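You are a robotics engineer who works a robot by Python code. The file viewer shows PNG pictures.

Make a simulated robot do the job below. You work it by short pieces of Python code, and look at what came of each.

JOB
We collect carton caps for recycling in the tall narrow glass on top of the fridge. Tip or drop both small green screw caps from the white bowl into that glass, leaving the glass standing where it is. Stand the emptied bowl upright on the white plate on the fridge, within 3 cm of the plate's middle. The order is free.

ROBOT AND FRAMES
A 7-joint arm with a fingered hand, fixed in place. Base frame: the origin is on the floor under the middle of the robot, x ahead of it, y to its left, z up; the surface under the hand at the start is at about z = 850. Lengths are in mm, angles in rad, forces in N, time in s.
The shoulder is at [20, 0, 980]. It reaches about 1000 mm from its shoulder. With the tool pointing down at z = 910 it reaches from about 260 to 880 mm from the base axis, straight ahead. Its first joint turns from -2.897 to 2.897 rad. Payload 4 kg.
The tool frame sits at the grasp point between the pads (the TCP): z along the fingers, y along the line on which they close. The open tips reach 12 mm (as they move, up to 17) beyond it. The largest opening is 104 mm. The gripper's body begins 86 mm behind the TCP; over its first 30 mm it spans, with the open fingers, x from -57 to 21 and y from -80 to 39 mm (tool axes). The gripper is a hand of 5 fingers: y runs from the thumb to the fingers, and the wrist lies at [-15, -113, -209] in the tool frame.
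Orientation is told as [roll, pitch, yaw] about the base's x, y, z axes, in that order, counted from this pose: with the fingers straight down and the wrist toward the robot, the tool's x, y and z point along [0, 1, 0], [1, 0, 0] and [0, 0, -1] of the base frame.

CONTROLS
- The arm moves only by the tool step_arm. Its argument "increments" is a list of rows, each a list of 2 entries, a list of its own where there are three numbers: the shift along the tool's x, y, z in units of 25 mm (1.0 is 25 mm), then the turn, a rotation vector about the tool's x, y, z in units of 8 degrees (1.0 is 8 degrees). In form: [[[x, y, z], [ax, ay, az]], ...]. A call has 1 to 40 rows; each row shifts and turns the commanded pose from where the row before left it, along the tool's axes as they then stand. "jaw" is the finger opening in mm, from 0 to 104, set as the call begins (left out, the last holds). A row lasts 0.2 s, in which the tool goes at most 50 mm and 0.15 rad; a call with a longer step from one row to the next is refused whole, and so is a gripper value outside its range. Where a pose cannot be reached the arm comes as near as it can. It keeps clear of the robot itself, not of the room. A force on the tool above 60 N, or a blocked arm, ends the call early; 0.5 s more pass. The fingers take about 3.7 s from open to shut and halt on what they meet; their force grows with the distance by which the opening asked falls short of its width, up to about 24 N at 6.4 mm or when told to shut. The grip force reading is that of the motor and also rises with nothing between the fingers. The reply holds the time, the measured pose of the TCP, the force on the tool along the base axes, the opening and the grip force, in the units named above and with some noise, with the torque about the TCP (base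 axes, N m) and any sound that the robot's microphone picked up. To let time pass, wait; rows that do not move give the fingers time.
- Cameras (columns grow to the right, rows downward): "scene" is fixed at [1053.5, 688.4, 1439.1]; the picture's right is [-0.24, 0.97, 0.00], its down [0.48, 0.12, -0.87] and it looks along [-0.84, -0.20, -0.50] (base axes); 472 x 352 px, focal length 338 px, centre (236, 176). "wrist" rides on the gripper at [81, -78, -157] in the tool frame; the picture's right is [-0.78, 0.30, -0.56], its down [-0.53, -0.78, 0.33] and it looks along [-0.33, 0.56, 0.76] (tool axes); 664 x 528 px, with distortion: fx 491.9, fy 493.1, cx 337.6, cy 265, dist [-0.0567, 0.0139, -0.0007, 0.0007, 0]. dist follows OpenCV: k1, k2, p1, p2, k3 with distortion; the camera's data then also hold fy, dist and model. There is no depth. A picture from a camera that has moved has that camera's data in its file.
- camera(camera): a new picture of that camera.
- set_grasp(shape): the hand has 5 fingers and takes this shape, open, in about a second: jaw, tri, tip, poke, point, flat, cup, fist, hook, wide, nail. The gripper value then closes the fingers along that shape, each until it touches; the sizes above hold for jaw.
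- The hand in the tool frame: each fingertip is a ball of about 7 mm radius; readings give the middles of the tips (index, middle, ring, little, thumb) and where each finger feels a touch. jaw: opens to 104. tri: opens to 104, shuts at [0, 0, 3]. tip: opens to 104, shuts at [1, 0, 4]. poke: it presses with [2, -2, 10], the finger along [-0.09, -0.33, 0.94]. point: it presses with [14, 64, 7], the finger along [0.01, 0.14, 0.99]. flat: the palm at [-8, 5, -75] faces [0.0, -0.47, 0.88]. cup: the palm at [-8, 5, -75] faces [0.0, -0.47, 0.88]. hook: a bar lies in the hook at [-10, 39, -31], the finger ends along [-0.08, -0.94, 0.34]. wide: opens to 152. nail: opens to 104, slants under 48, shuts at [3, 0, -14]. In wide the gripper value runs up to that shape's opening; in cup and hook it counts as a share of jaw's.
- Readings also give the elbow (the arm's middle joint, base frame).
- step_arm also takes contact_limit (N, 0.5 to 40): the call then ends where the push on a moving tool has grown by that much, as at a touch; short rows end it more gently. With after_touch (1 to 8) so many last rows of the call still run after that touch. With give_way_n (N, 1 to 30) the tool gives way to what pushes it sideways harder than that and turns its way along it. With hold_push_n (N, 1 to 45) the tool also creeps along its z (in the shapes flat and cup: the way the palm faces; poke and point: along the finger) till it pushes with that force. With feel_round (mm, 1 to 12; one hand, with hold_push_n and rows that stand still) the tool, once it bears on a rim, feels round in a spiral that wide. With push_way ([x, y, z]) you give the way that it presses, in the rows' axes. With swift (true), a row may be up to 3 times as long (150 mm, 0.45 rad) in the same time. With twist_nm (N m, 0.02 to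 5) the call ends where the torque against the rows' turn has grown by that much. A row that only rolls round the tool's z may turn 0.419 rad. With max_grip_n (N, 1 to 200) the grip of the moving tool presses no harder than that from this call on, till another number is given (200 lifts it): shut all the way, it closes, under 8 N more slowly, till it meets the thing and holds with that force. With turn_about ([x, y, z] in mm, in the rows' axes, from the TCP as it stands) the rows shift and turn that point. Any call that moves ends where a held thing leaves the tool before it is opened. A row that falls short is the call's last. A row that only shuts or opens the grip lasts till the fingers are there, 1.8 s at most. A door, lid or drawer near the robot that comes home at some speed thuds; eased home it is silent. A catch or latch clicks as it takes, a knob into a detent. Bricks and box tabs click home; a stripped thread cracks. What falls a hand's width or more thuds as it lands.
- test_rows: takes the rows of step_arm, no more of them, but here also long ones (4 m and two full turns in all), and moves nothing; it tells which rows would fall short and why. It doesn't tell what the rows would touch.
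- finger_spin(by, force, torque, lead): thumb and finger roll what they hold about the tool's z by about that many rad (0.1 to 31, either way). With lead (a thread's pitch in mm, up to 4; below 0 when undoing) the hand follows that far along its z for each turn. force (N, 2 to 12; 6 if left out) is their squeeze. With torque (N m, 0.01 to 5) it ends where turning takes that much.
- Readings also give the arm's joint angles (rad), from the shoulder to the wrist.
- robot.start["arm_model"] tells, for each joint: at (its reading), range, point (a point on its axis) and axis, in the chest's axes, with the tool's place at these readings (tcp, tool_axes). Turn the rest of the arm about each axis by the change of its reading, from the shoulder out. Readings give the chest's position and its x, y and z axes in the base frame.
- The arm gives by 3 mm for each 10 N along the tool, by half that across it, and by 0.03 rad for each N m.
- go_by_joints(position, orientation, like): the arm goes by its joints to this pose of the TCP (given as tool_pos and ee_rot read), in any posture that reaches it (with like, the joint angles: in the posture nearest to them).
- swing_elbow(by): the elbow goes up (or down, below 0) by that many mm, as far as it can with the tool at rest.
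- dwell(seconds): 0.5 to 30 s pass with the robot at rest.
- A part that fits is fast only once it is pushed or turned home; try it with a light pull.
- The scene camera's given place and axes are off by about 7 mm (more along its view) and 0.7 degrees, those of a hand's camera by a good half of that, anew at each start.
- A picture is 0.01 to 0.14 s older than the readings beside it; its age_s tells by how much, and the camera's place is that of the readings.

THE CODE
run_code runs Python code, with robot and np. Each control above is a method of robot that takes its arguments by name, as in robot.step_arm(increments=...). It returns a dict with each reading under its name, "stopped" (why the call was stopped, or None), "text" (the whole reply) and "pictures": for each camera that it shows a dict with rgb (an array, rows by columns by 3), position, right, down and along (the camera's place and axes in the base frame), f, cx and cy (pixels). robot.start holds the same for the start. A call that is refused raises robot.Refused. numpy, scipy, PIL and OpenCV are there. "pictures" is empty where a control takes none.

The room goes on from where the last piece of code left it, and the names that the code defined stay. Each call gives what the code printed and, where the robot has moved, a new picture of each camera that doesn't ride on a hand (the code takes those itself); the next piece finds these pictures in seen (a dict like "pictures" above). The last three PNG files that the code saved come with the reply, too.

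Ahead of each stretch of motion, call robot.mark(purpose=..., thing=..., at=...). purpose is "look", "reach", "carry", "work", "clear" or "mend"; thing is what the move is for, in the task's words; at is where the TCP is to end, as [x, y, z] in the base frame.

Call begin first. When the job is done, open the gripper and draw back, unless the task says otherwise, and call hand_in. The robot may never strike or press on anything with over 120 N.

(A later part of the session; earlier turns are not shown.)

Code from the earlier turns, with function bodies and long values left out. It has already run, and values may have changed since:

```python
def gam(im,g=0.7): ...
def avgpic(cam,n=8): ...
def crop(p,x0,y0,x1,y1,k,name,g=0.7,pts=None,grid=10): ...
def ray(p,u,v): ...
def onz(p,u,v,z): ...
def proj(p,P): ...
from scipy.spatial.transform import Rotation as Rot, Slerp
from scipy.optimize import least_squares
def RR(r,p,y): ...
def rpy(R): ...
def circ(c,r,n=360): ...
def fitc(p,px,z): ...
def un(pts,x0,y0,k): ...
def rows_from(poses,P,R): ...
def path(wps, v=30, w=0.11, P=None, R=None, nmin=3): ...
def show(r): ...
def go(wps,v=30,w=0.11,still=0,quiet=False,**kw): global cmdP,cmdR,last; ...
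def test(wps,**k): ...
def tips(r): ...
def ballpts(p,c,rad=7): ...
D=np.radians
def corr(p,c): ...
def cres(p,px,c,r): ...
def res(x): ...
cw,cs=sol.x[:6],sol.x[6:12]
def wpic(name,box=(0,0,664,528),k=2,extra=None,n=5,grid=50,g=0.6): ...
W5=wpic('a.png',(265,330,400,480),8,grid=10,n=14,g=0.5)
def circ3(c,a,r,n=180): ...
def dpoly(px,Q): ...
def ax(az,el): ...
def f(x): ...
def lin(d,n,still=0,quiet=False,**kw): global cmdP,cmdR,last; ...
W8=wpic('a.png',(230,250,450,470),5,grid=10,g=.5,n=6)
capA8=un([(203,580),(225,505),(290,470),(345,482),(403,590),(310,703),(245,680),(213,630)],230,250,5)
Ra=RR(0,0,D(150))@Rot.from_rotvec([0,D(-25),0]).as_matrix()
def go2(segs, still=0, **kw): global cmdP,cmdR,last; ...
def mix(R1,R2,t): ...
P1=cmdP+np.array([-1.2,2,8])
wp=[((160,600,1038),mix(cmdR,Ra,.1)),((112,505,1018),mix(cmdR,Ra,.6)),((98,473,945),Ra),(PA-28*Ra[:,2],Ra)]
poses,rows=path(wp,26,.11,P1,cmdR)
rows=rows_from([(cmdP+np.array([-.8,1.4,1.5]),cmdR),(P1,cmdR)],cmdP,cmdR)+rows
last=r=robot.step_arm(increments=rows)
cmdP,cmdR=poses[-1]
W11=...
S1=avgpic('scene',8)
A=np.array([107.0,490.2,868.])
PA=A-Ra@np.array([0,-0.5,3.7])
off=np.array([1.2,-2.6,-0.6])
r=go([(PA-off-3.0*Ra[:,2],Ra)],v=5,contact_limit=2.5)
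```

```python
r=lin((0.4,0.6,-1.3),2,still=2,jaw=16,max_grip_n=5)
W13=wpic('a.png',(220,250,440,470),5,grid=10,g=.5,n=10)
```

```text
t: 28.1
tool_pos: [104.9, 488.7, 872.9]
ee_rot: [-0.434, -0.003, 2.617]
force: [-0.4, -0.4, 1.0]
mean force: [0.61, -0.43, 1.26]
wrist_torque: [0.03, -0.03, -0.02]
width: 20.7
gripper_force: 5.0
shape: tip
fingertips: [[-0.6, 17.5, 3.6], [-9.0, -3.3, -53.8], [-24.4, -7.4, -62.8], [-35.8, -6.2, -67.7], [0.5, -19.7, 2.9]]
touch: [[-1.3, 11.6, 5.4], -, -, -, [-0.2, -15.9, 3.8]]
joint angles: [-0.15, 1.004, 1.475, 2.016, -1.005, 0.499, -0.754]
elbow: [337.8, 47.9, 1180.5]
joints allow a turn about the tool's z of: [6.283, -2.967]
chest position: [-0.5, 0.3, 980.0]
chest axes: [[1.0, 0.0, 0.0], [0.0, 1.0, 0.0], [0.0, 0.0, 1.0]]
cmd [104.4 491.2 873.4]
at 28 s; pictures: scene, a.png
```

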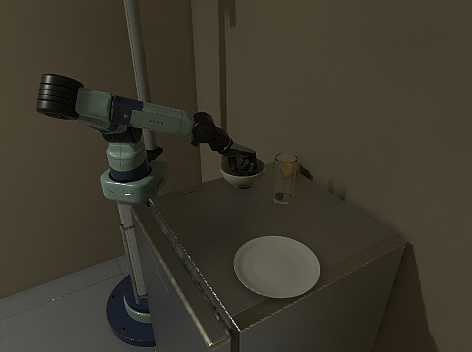

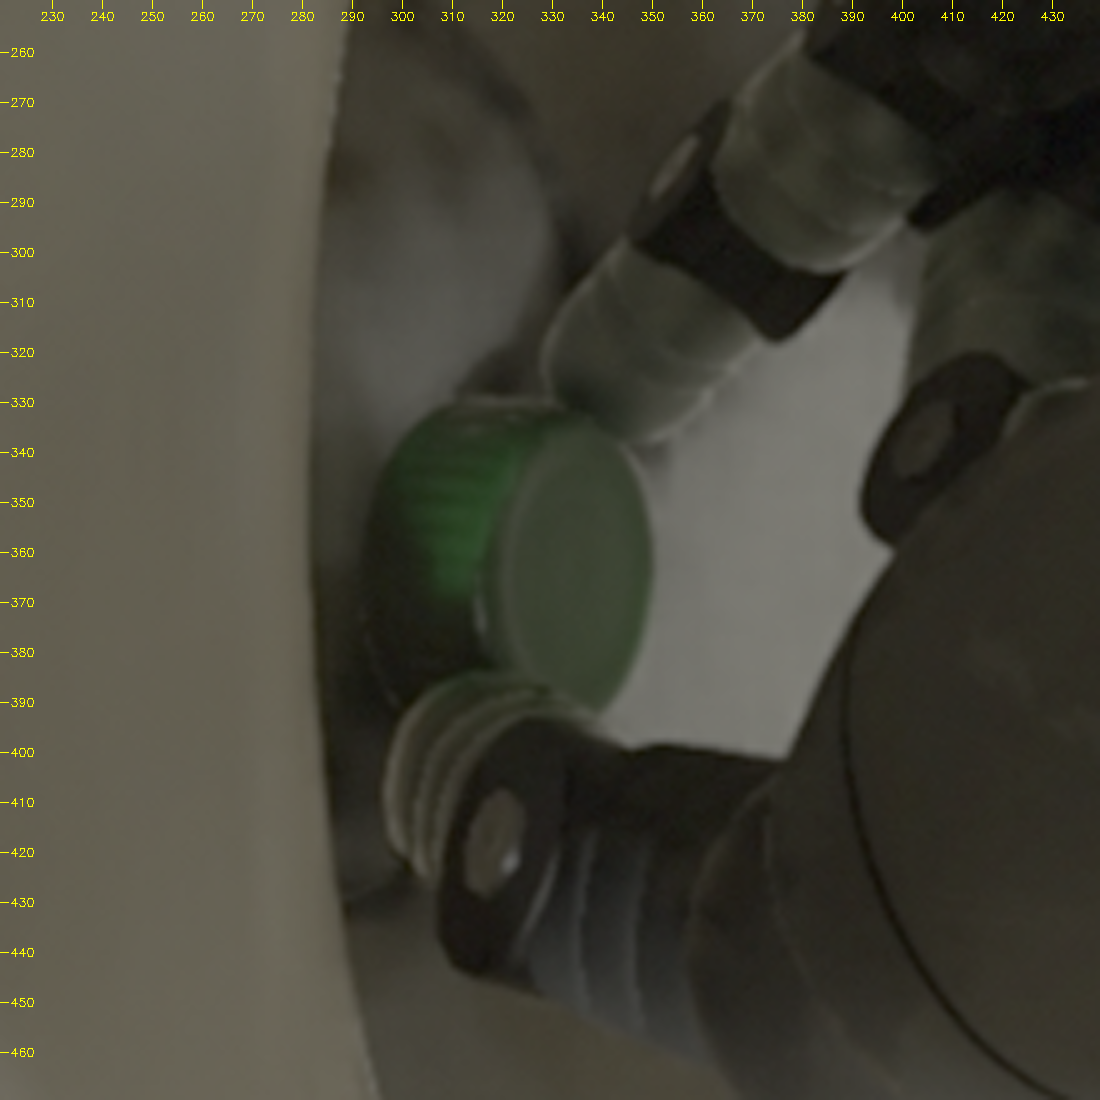

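```python
robot.mark(purpose='carry',thing='second green screw cap to the tall narrow glass',at=[169,619,1018])
r=go([((101,485,945),Ra)],v=14)
W14=wpic('a.png',(220,250,440,470),5,grid=10,g=.5,n=6)
crop(W14,0,0,664,528,2,'b.png',grid=50,pts=np.vstack([proj(W14,e) for e in [circ((99.2,473.9,858),35.2,80),circ((99.2,473.9,916.3),75.7,160)]]))
```

```text
t: 30.3
tool_pos: [100.9, 481.5, 946.5]
ee_rot: [-0.434, -0.003, 2.617]
force: [0.2, -0.2, 0.2]
wrist_torque: [0.01, 0.0, 0.01]
width: 20.8
gripper_force: 5.0
shape: tip
fingertips: [[-0.2, 16.5, 4.2], [-9.0, -1.6, -56.7], [-25.4, -6.5, -63.4], [-37.2, -5.9, -69.1], [0.5, -19.7, 2.9]]
touch: [[-0.5, 10.4, 4.2], -, -, -, [1.4, -15.0, 5.6]]
joint angles: [-0.079, 0.963, 1.669, 1.97, -0.887, 0.663, -0.775]
elbow: [331.7, 26.0, 1195.1]
joints allow a turn about the tool's z of: [0.873, -2.793]
chest position: [-0.5, 0.3, 980.0]
chest axes: [[1.0, 0.0, 0.0], [0.0, 1.0, 0.0], [0.0, 0.0, 1.0]]
cmd [101. 485. 945.] [-0.436  0.     2.618] rows 8 stopped None
at 30 s; pictures: scene, a.png, b.png
```

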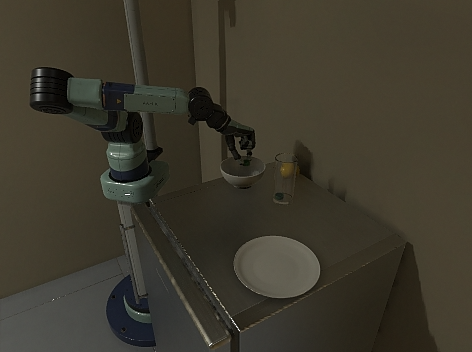

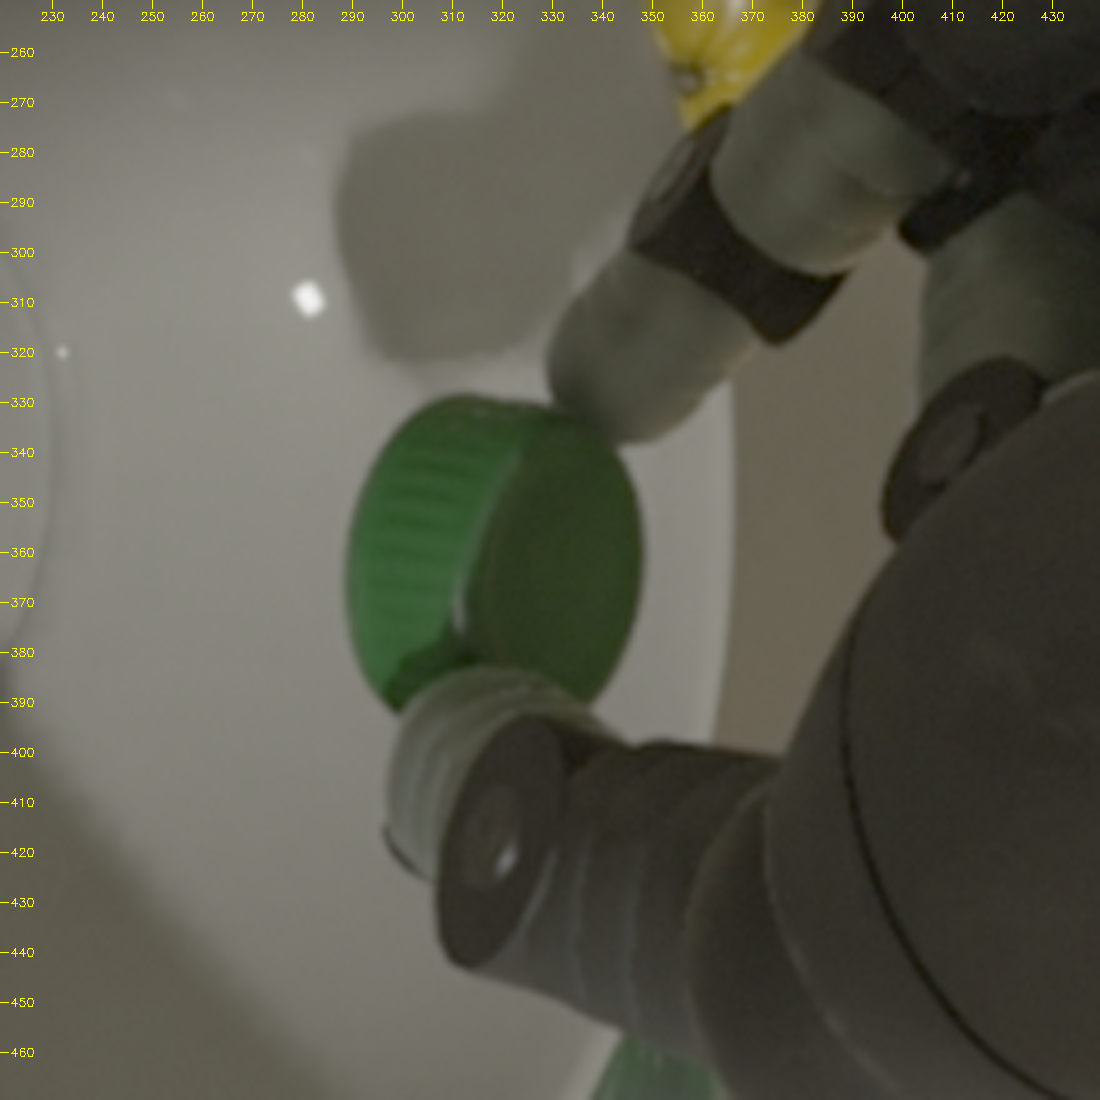

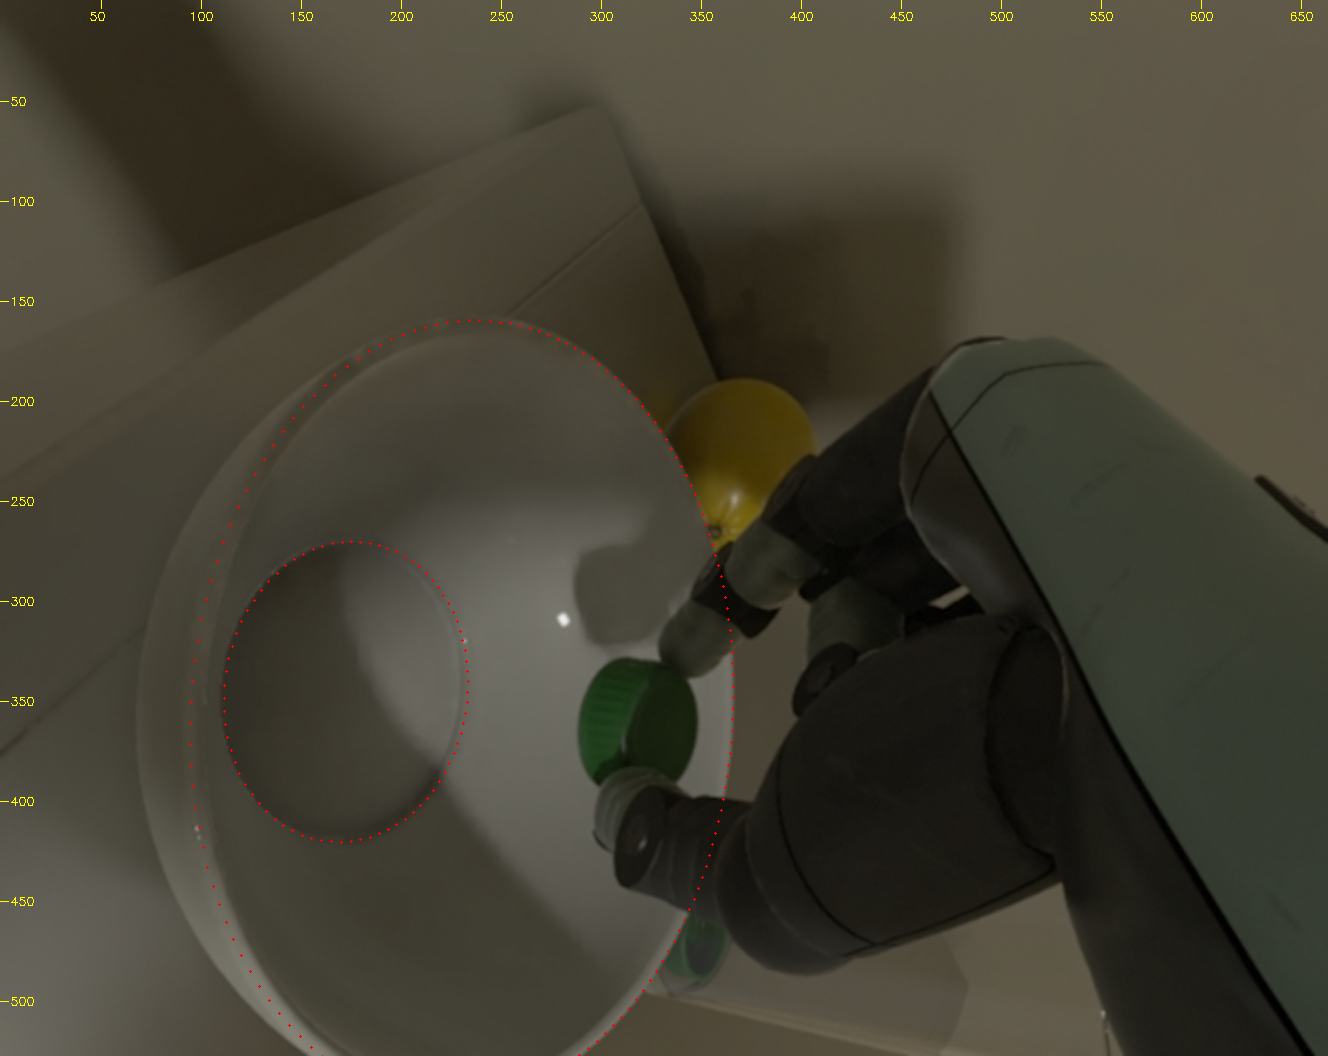

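```python
Rg=RR(0,0,D(135))@Rot.from_rotvec([0,D(-20),0]).as_matrix()
wp=[((112,512,1012),mix(Ra,Rg,.3)),((143,574,1037),mix(Ra,Rg,.75)),((164,612,1029),Rg),((167,619.5,1020),Rg)]
test(wp,v=24)
r=go(wp,v=24)
W15=wpic('a.png',(200,240,440,480),5,grid=10,g=.6,n=6,extra=[circ((169.3,619,999.8),32.4,80)])
S1=avgpic('scene',6); crop(S1,245,110,325,210,10,'c.png',pts=proj(corr(S1,cs),circ((169.6,619.4,999.8),32.4,30)))
print(tips(r)[[0,4]].mean(0))
```

```text
every row is in reach
fingertips at the last pose, as now bent (base frame): [[158.0, 631.0, 1015.0], [162.0, 609.0, 1076.0], [174.0, 615.0, 1087.0], [180.0, 622.0, 1097.0], [183.0, 605.0, 1016.0]]
t: 33.0
tool_pos: [168.1, 618.6, 1020.1]
ee_rot: [-0.345, -0.001, 2.357]
force: [0.4, 0.0, 0.3]
wrist_torque: [-0.03, 0.01, 0.0]
width: 20.8
gripper_force: 5.0
shape: tip
fingertips: [[-0.2, 16.5, 4.2], [-9.0, -1.6, -56.7], [-25.4, -6.5, -63.4], [-37.2, -5.9, -69.1], [0.5, -19.7, 2.9]]
touch: [[-1.7, 10.7, 5.3], -, -, -, [0.4, -15.0, 6.5]]
joint angles: [-0.433, 0.942, 1.497, 1.388, -0.834, 0.904, -0.696]
elbow: [300.3, 128.2, 1203.0]
joints allow a turn about the tool's z of: [3.84, -1.571]
chest position: [-0.5, 0.3, 980.0]
chest axes: [[1.0, 0.0, 0.0], [0.0, 1.0, 0.0], [0.0, 0.0, 1.0]]
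cmd [ 167.   619.5 1020. ] [-0.349  0.     2.356] rows 11 stopped None
[ 169.97841246  618.22167586 1016.70685434]
at 33 s; pictures: scene, a.png, c.png
```

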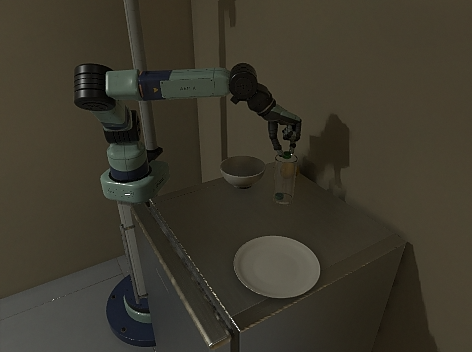

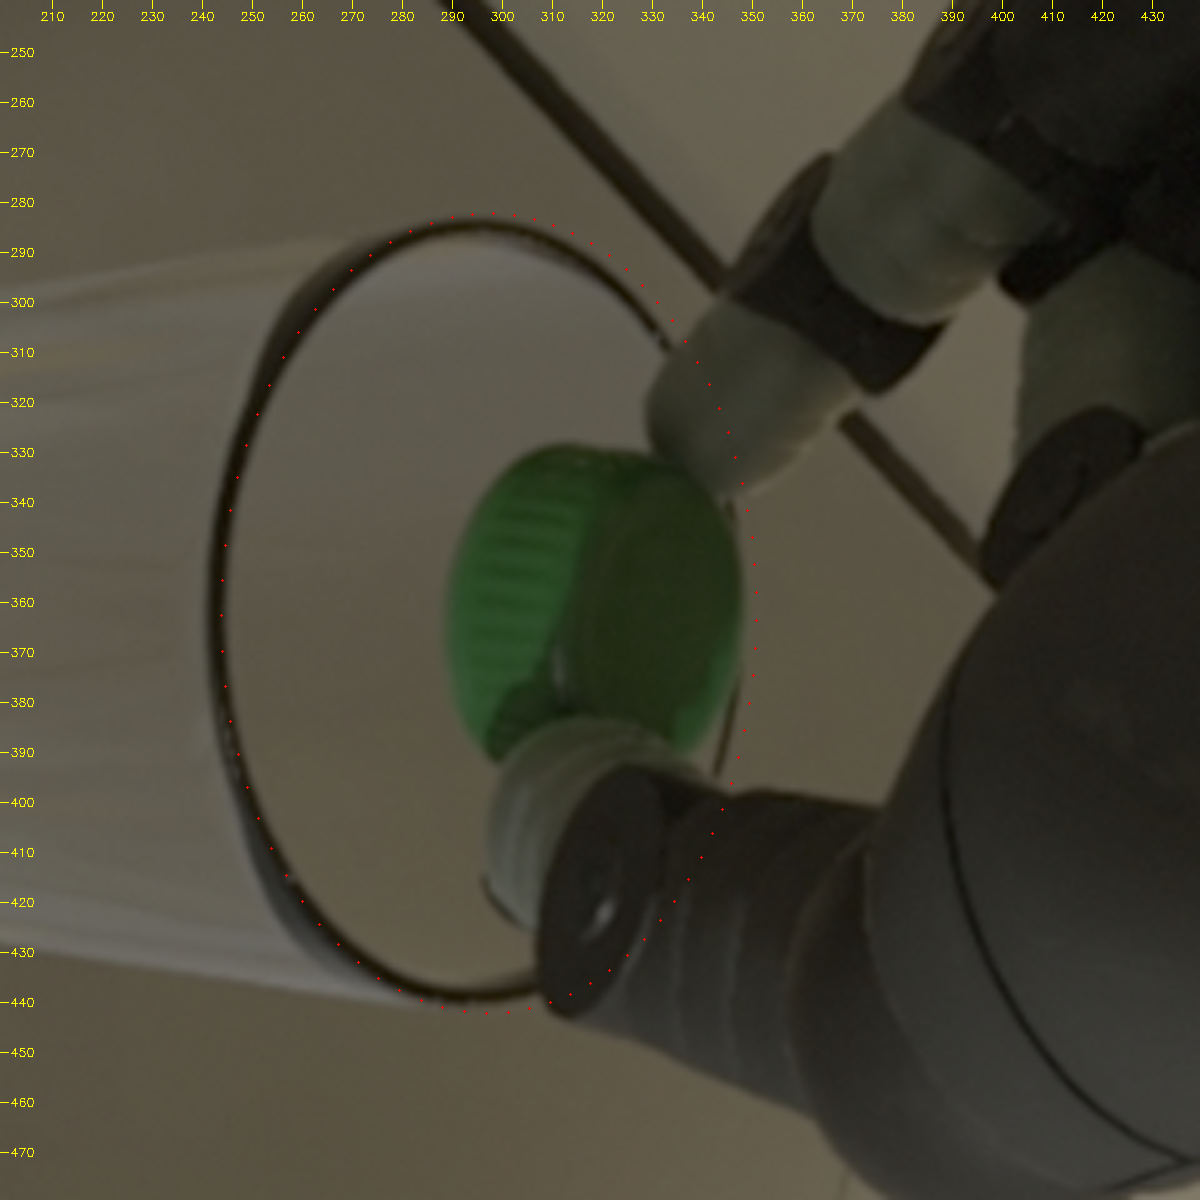

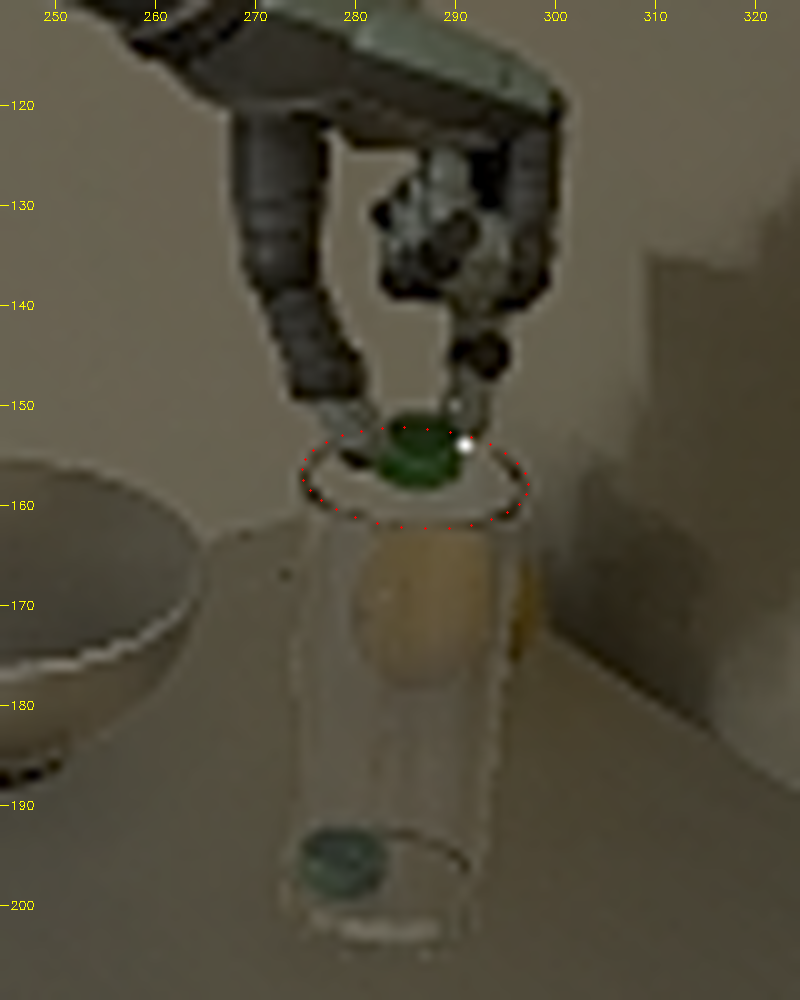

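```python
robot.mark(purpose='clear',thing='second green screw cap',at=[168,619,1020])
r=lin((0,0,0),1,jaw=34)
W16=wpic('a.png',(60,220,440,500),3,grid=20,g=.6,n=4)
S1=avgpic('scene',6); crop(S1,245,110,325,210,10,'c.png')
# bowl's outer profile, from the silhouettes already taken
def prof(z,zc=935.,Rr=77.8): return np.sqrt(Rr**2-(zc-z)**2)
C=np.vstack([circ((99.2,473.9,z),prof(z),90) for z in (916,906,896,886,876,868)])
crop(S1,212,148,272,196,20,'b.png',pts=proj(corr(S1,cs),C))
```

```text
t: 34.4
tool_pos: [167.9, 618.5, 1020.1]
ee_rot: [-0.346, -0.001, 2.358]
force: [-0.9, 0.1, 0.3]
mean force: [-0.04, 0.19, 0.17]
wrist_torque: [0.02, -0.05, -0.04]
width: 34.2
gripper_force: 0.1
shape: tip
fingertips: [[0.2, 24.4, 4.2], [-9.4, -4.0, -47.1], [-24.8, -7.5, -56.1], [-36.9, -6.9, -63.4], [0.4, -25.2, 3.4]]
joint angles: [-0.431, 0.941, 1.497, 1.389, -0.834, 0.902, -0.696]
elbow: [299.8, 132.5, 1201.8]
joints allow a turn about the tool's z of: [3.84, -1.571]
chest position: [-0.5, 0.3, 980.0]
chest axes: [[1.0, 0.0, 0.0], [0.0, 1.0, 0.0], [0.0, 0.0, 1.0]]
heard: thud
cmd [ 167.   619.5 1020. ]
at 34 s; pictures: scene, a.png, c.png, b.png
```

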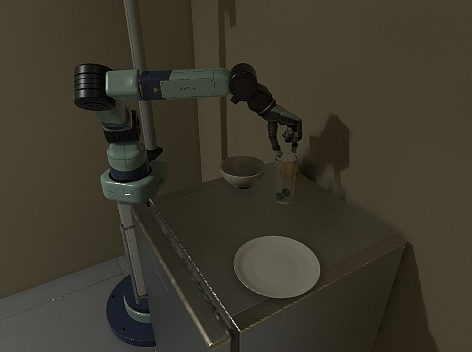

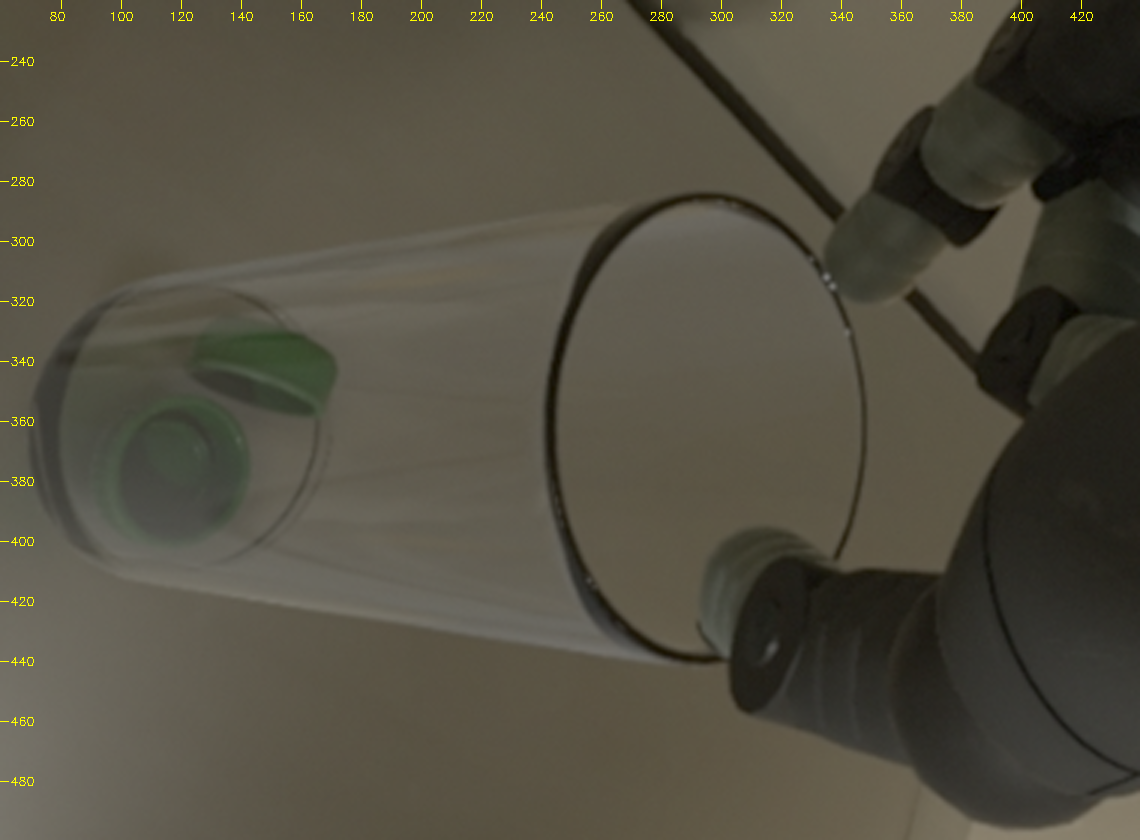

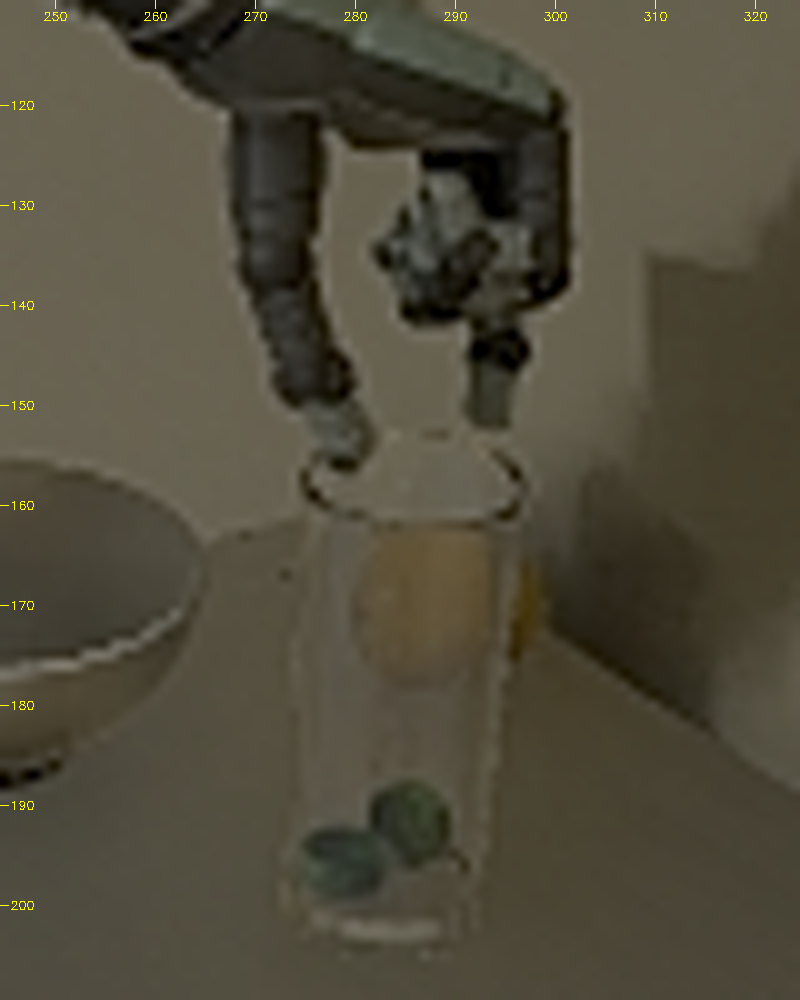

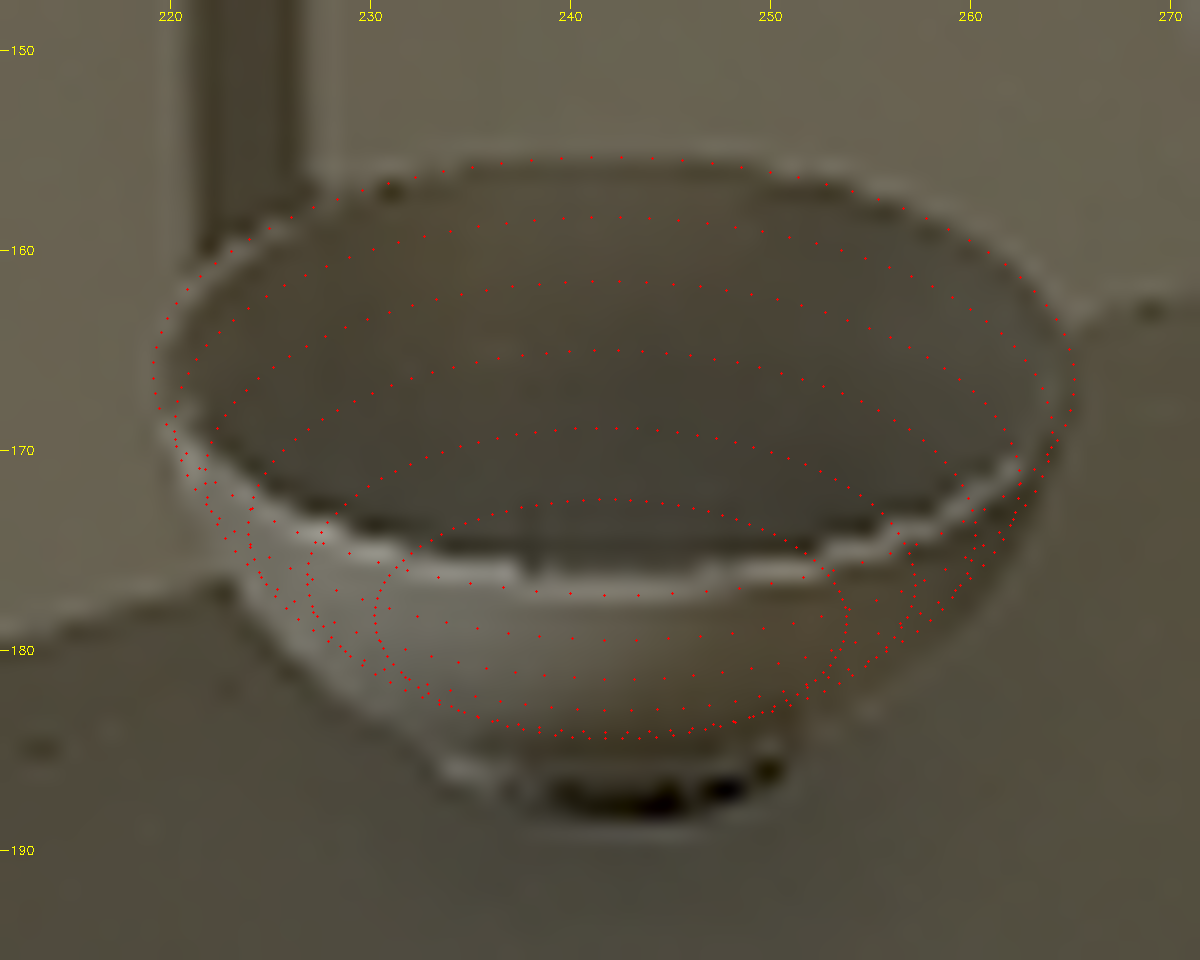

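```python
sil=[(W14,un([(137,720),(150,590),(200,480),(250,415),(160,880),(200,960),(250,1020)],0,0,2)),
     (W11,un([(350,700),(365,580),(420,460),(500,365),(560,322),(358,850),(400,985),(440,1050)],0,0,2)),
     (W5,un([(153,700),(160,590),(190,470),(230,380),(165,880),(205,1040),(270,1175)],180,130,3)),
     (corr(S1,cs),un([(190,500),(240,595),(310,680),(400,745),(1040,520),(990,610),(920,685),(830,745)],212,148,20))]
def rp(d,a): return a[0]-a[1]*d-a[2]*d**2/100-a[3]*d**3/1e4
def f(a):
    o=[]
    zs=np.linspace(862,916,200)
    for p,px in sil:
        for u,v in px:
            c,d=ray(p,u,v); P=c+np.outer((zs-c[2])/d[2],d)
            o.append((np.linalg.norm(P[:,:2]-[99,473.7],axis=1)-rp(916-zs,a)).min())
    return np.r_[o,(a[0]-75.7)*2,(rp(51,a)-47)/2,a[3]/2]
s=least_squares(f,[75.7,.2,.7,0]); a=s.x; print(a,s.fun.round(1))
for d in (0,5,10,15,20,25,30,40): print(916-d,round(rp(d,a),1),round(np.degrees(np.arctan((rp(d-.5,a)-rp(d+.5,a))))))
```

```text
[75.64599618 -0.09940963  1.28096914 -0.21422277] [-0.1  1.1  1.4  1.7  0.8  1.   1.  -0.9  0.2  0.  -0.1 -0.3  0.2  1.6
  1.9 -1.4 -1.1 -1.1 -1.2 -0.7  0.3  1.  -2.8 -2.1 -0.3  0.2 -1.1 -0.1
  0.8  0.6 -0.1  1.6 -0.1]
916 75.6 -6
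911 75.8 2
906 75.4 9
901 74.3 15
896 72.7 21
891 70.5 27
886 67.7 31
876 60.5 39
at 34 s; pictures: none, as the robot has not moved
```

```python
yb=D(120); Rw=RR(0,0,yb)@Rot.from_rotvec([D(-21),0,0]).as_matrix()
Bc=np.array([99,473.7]); PB=np.r_[Bc-70.3*np.array([np.cos(yb),np.sin(yb)]),897.]
print(PB,Rw[:,2])
robot.mark(purpose='reach',thing='white bowl',at=[float(v) for v in PB.round()])
wp=[((162,598,1036),mix(cmdR,Rw,.08)),((150,480,1026),mix(cmdR,Rw,.6)),(PB-70*Rw[:,2],Rw)]
test(wp+[(PB,Rw)],v=32)
r=go(wp,v=32,jaw=104,quiet=True); assert not r['stopped']
last=r=robot.set_grasp(shape='tri'); show(r)
W17=wpic('a.png',extra=[circ((99,473.7,916.3),75.7,160)])
```

```text
[134.15       412.81841411 897.        ] [-0.17918397  0.31035575 -0.93358043]
every row is in reach
fingertips at the last pose, as now bent (base frame): [[123.0, 433.0, 901.0], [153.0, 398.0, 938.0], [170.0, 401.0, 946.0], [182.0, 405.0, 952.0], [146.0, 392.0, 884.0]]
cmd [146.7 391.1 962.4] [ 0.    -0.367  2.094] rows 10 stopped None
t: 37.9
tool_pos: [147.9, 390.9, 962.4]
ee_rot: [0.003, -0.369, 2.095]
force: [-0.1, -0.5, 0.1]
wrist_torque: [-0.03, -0.03, 0.01]
width: 94.9
gripper_force: 0.2
shape: tri
fingertips: [[8.9, 59.3, 2.9], [-8.9, 54.4, 4.6], [-24.8, -7.5, -56.1], [-36.0, -8.8, -61.9], [-0.3, -59.4, 1.9]]
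joint angles: [0.374, 1.152, 1.805, 2.15, -0.648, 0.576, -0.534]
elbow: [343.2, -128.6, 1134.5]
chest position: [-0.5, 0.3, 980.0]
chest axes: [[1.0, 0.0, 0.0], [0.0, 1.0, 0.0], [0.0, 0.0, 1.0]]
at 38 s; pictures: scene, a.png
```

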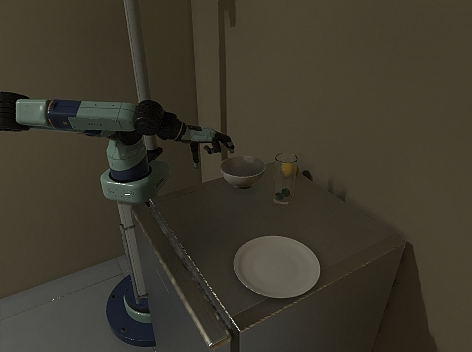

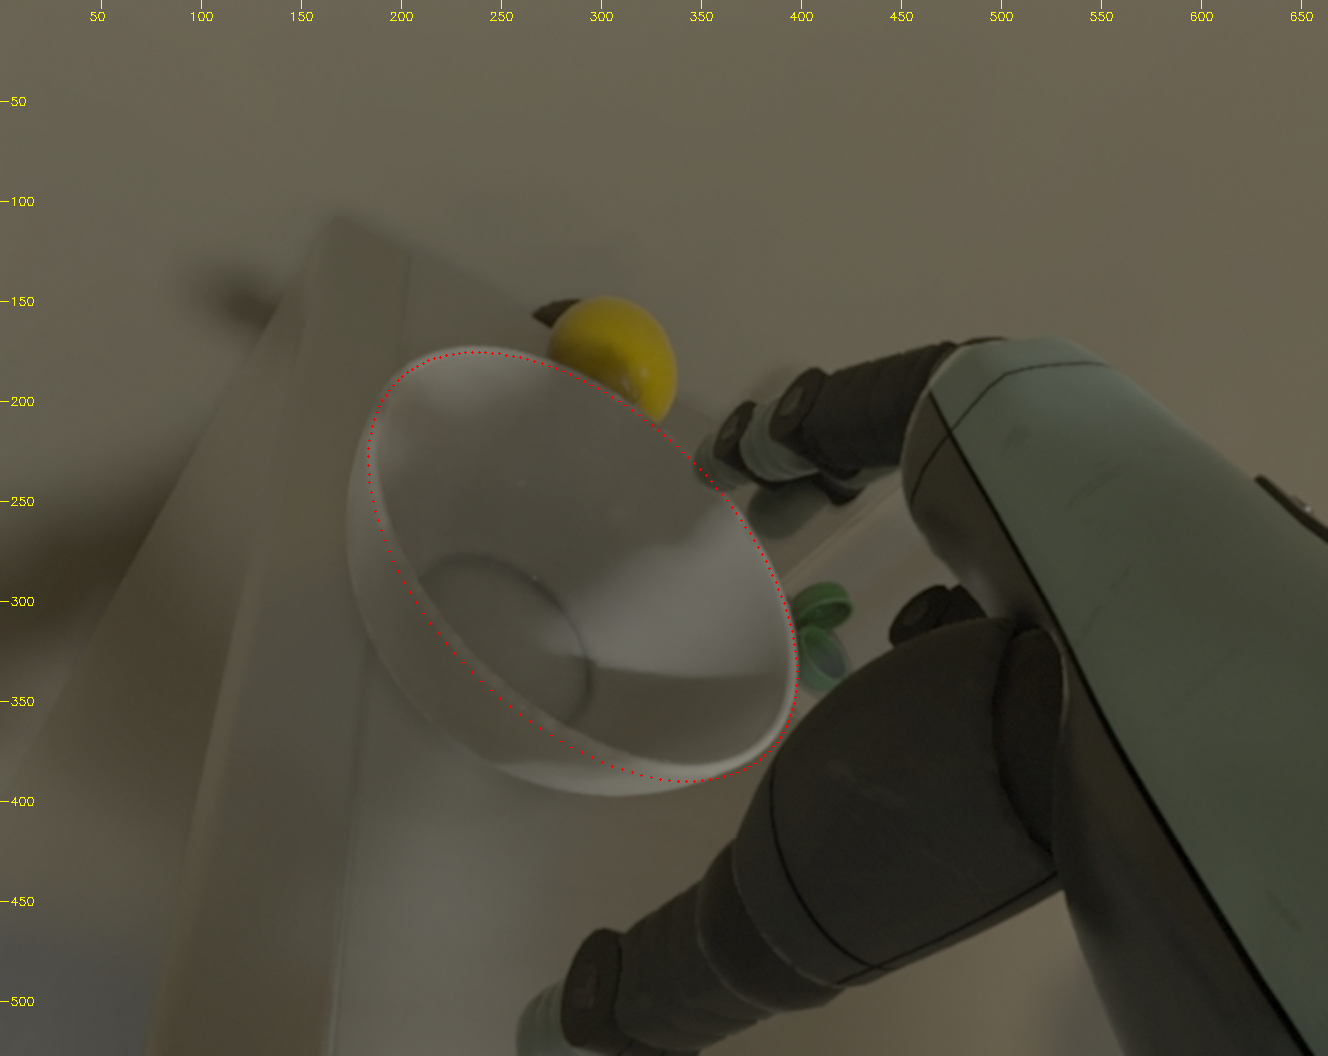

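```python
r=go([(PB-np.array([1.2,-0.6,0]),Rw)],v=7,jaw=32)
W18=wpic('a.png',(170,170,500,500),3,grid=20,extra=[circ((99,473.7,916.3),75.7,160)])
S1=avgpic('scene',6); crop(S1,185,120,275,200,12,'c.png')
```

```text
t: 43.4
tool_pos: [133.9, 412.2, 895.5]
ee_rot: [0.003, -0.369, 2.095]
force: [0.4, -0.3, 0.1]
wrist_torque: [-0.02, 0.02, -0.01]
width: 32.2
gripper_force: 0.1
shape: tri
fingertips: [[8.6, 23.1, 4.0], [-8.8, 22.8, 3.4], [-24.8, -7.4, -54.2], [-37.4, -8.4, -61.8], [-0.3, -24.6, 3.1]]
joint angles: [0.257, 1.157, 1.59, 2.189, -0.742, 0.386, -0.548]
elbow: [356.5, -83.8, 1132.5]
joints allow a turn about the tool's z of: [1.047, -3.142]
chest position: [-0.5, 0.3, 980.0]
chest axes: [[1.0, 0.0, 0.0], [0.0, 1.0, 0.0], [0.0, 0.0, 1.0]]
cmd [133.  413.4 897. ] [ 0.    -0.367  2.094] rows 13 stopped None
at 43 s; pictures: scene, a.png, c.png
```

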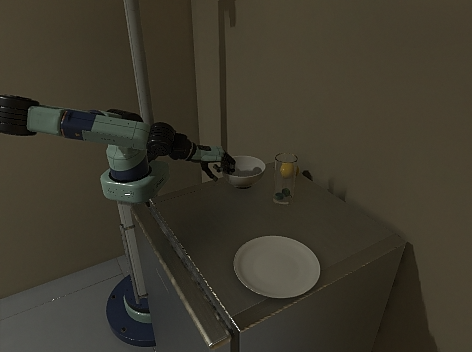

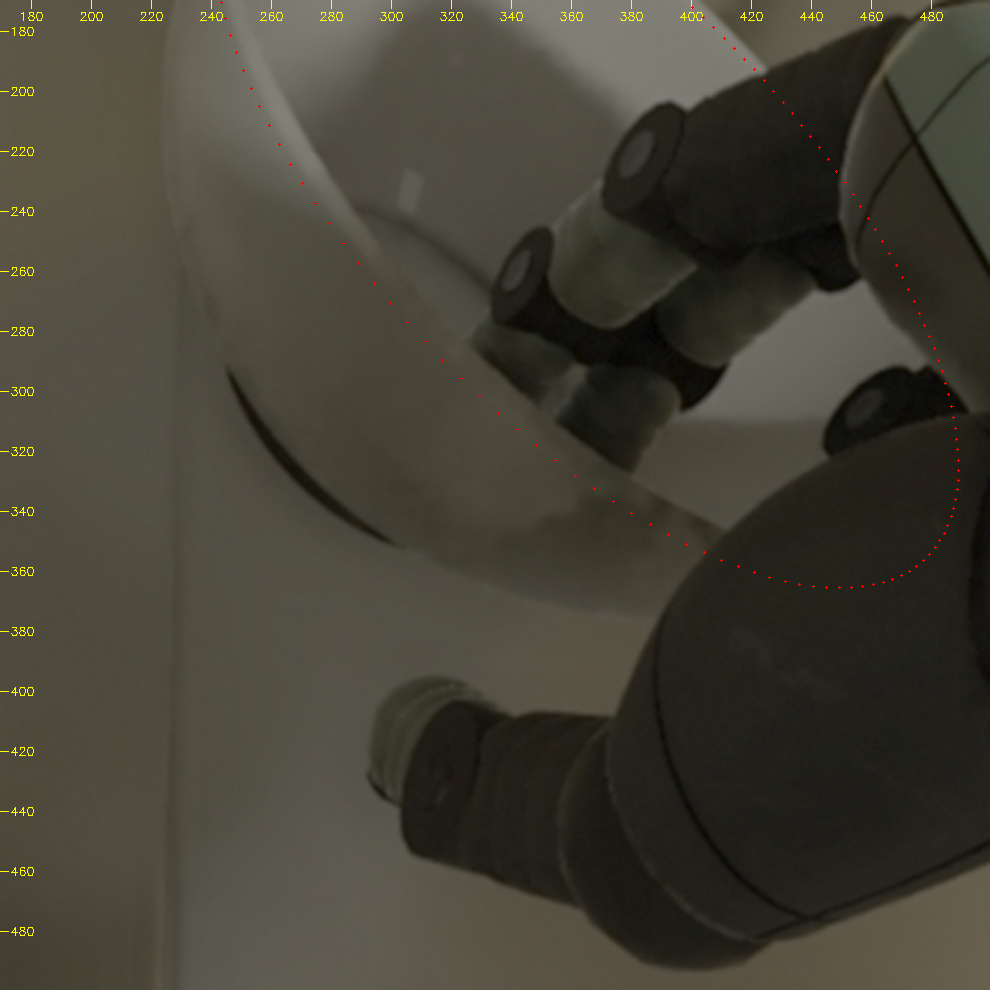

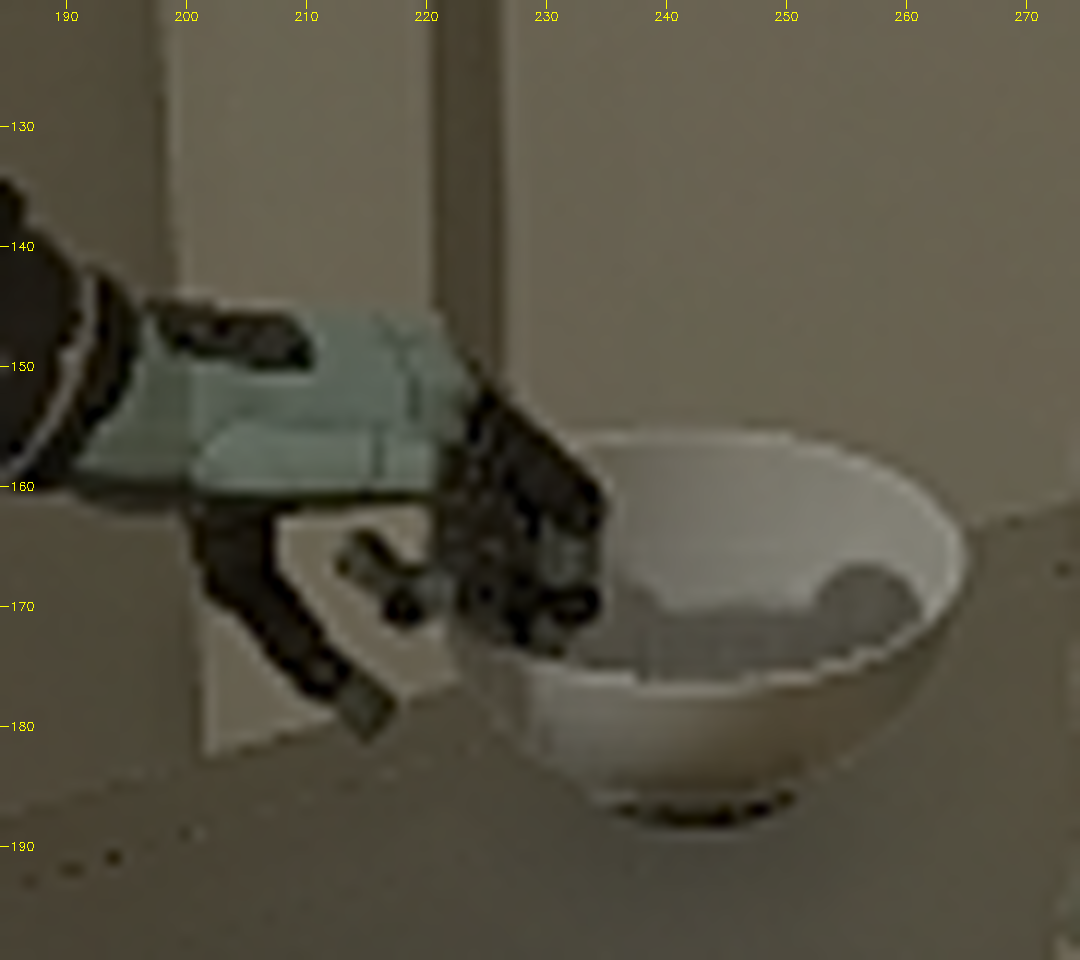

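```python
r=lin((0,0,0),2,jaw=0,max_grip_n=200)
W19=wpic('a.png',extra=[circ((99,473.7,916.3),75.7,160)])
S1=avgpic('scene',6); crop(S1,185,120,275,200,12,'c.png',pts=proj(corr(S1,cs),circ((99,473.7,916.3),75.7,60)))
```

```text
t: 45.4
tool_pos: [134.0, 412.6, 896.0]
ee_rot: [0.005, -0.372, 2.094]
force: [0.0, 1.5, 0.9]
mean force: [-0.15, 0.67, 0.33]
wrist_torque: [0.11, 0.12, -0.1]
width: 3.4
gripper_force: 23.7
shape: tri
fingertips: [[11.9, 8.0, 3.5], [-7.3, 8.9, 3.1], [-25.0, -6.9, -63.3], [-35.3, -7.1, -68.0], [0.8, -9.7, 2.7]]
touch: [[13.2, 4.1, 3.7], [-7.5, 4.1, 2.2], -, -, [2.2, -8.2, -0.8]]
joint angles: [0.258, 1.159, 1.59, 2.189, -0.742, 0.38, -0.548]
elbow: [357.8, -88.5, 1131.7]
joints allow a turn about the tool's z of: [1.047, -3.142]
chest position: [-0.5, 0.3, 980.0]
chest axes: [[1.0, 0.0, 0.0], [0.0, 1.0, 0.0], [0.0, 0.0, 1.0]]
cmd [133.  413.4 897. ]
at 45 s; pictures: scene, a.png, c.png
```

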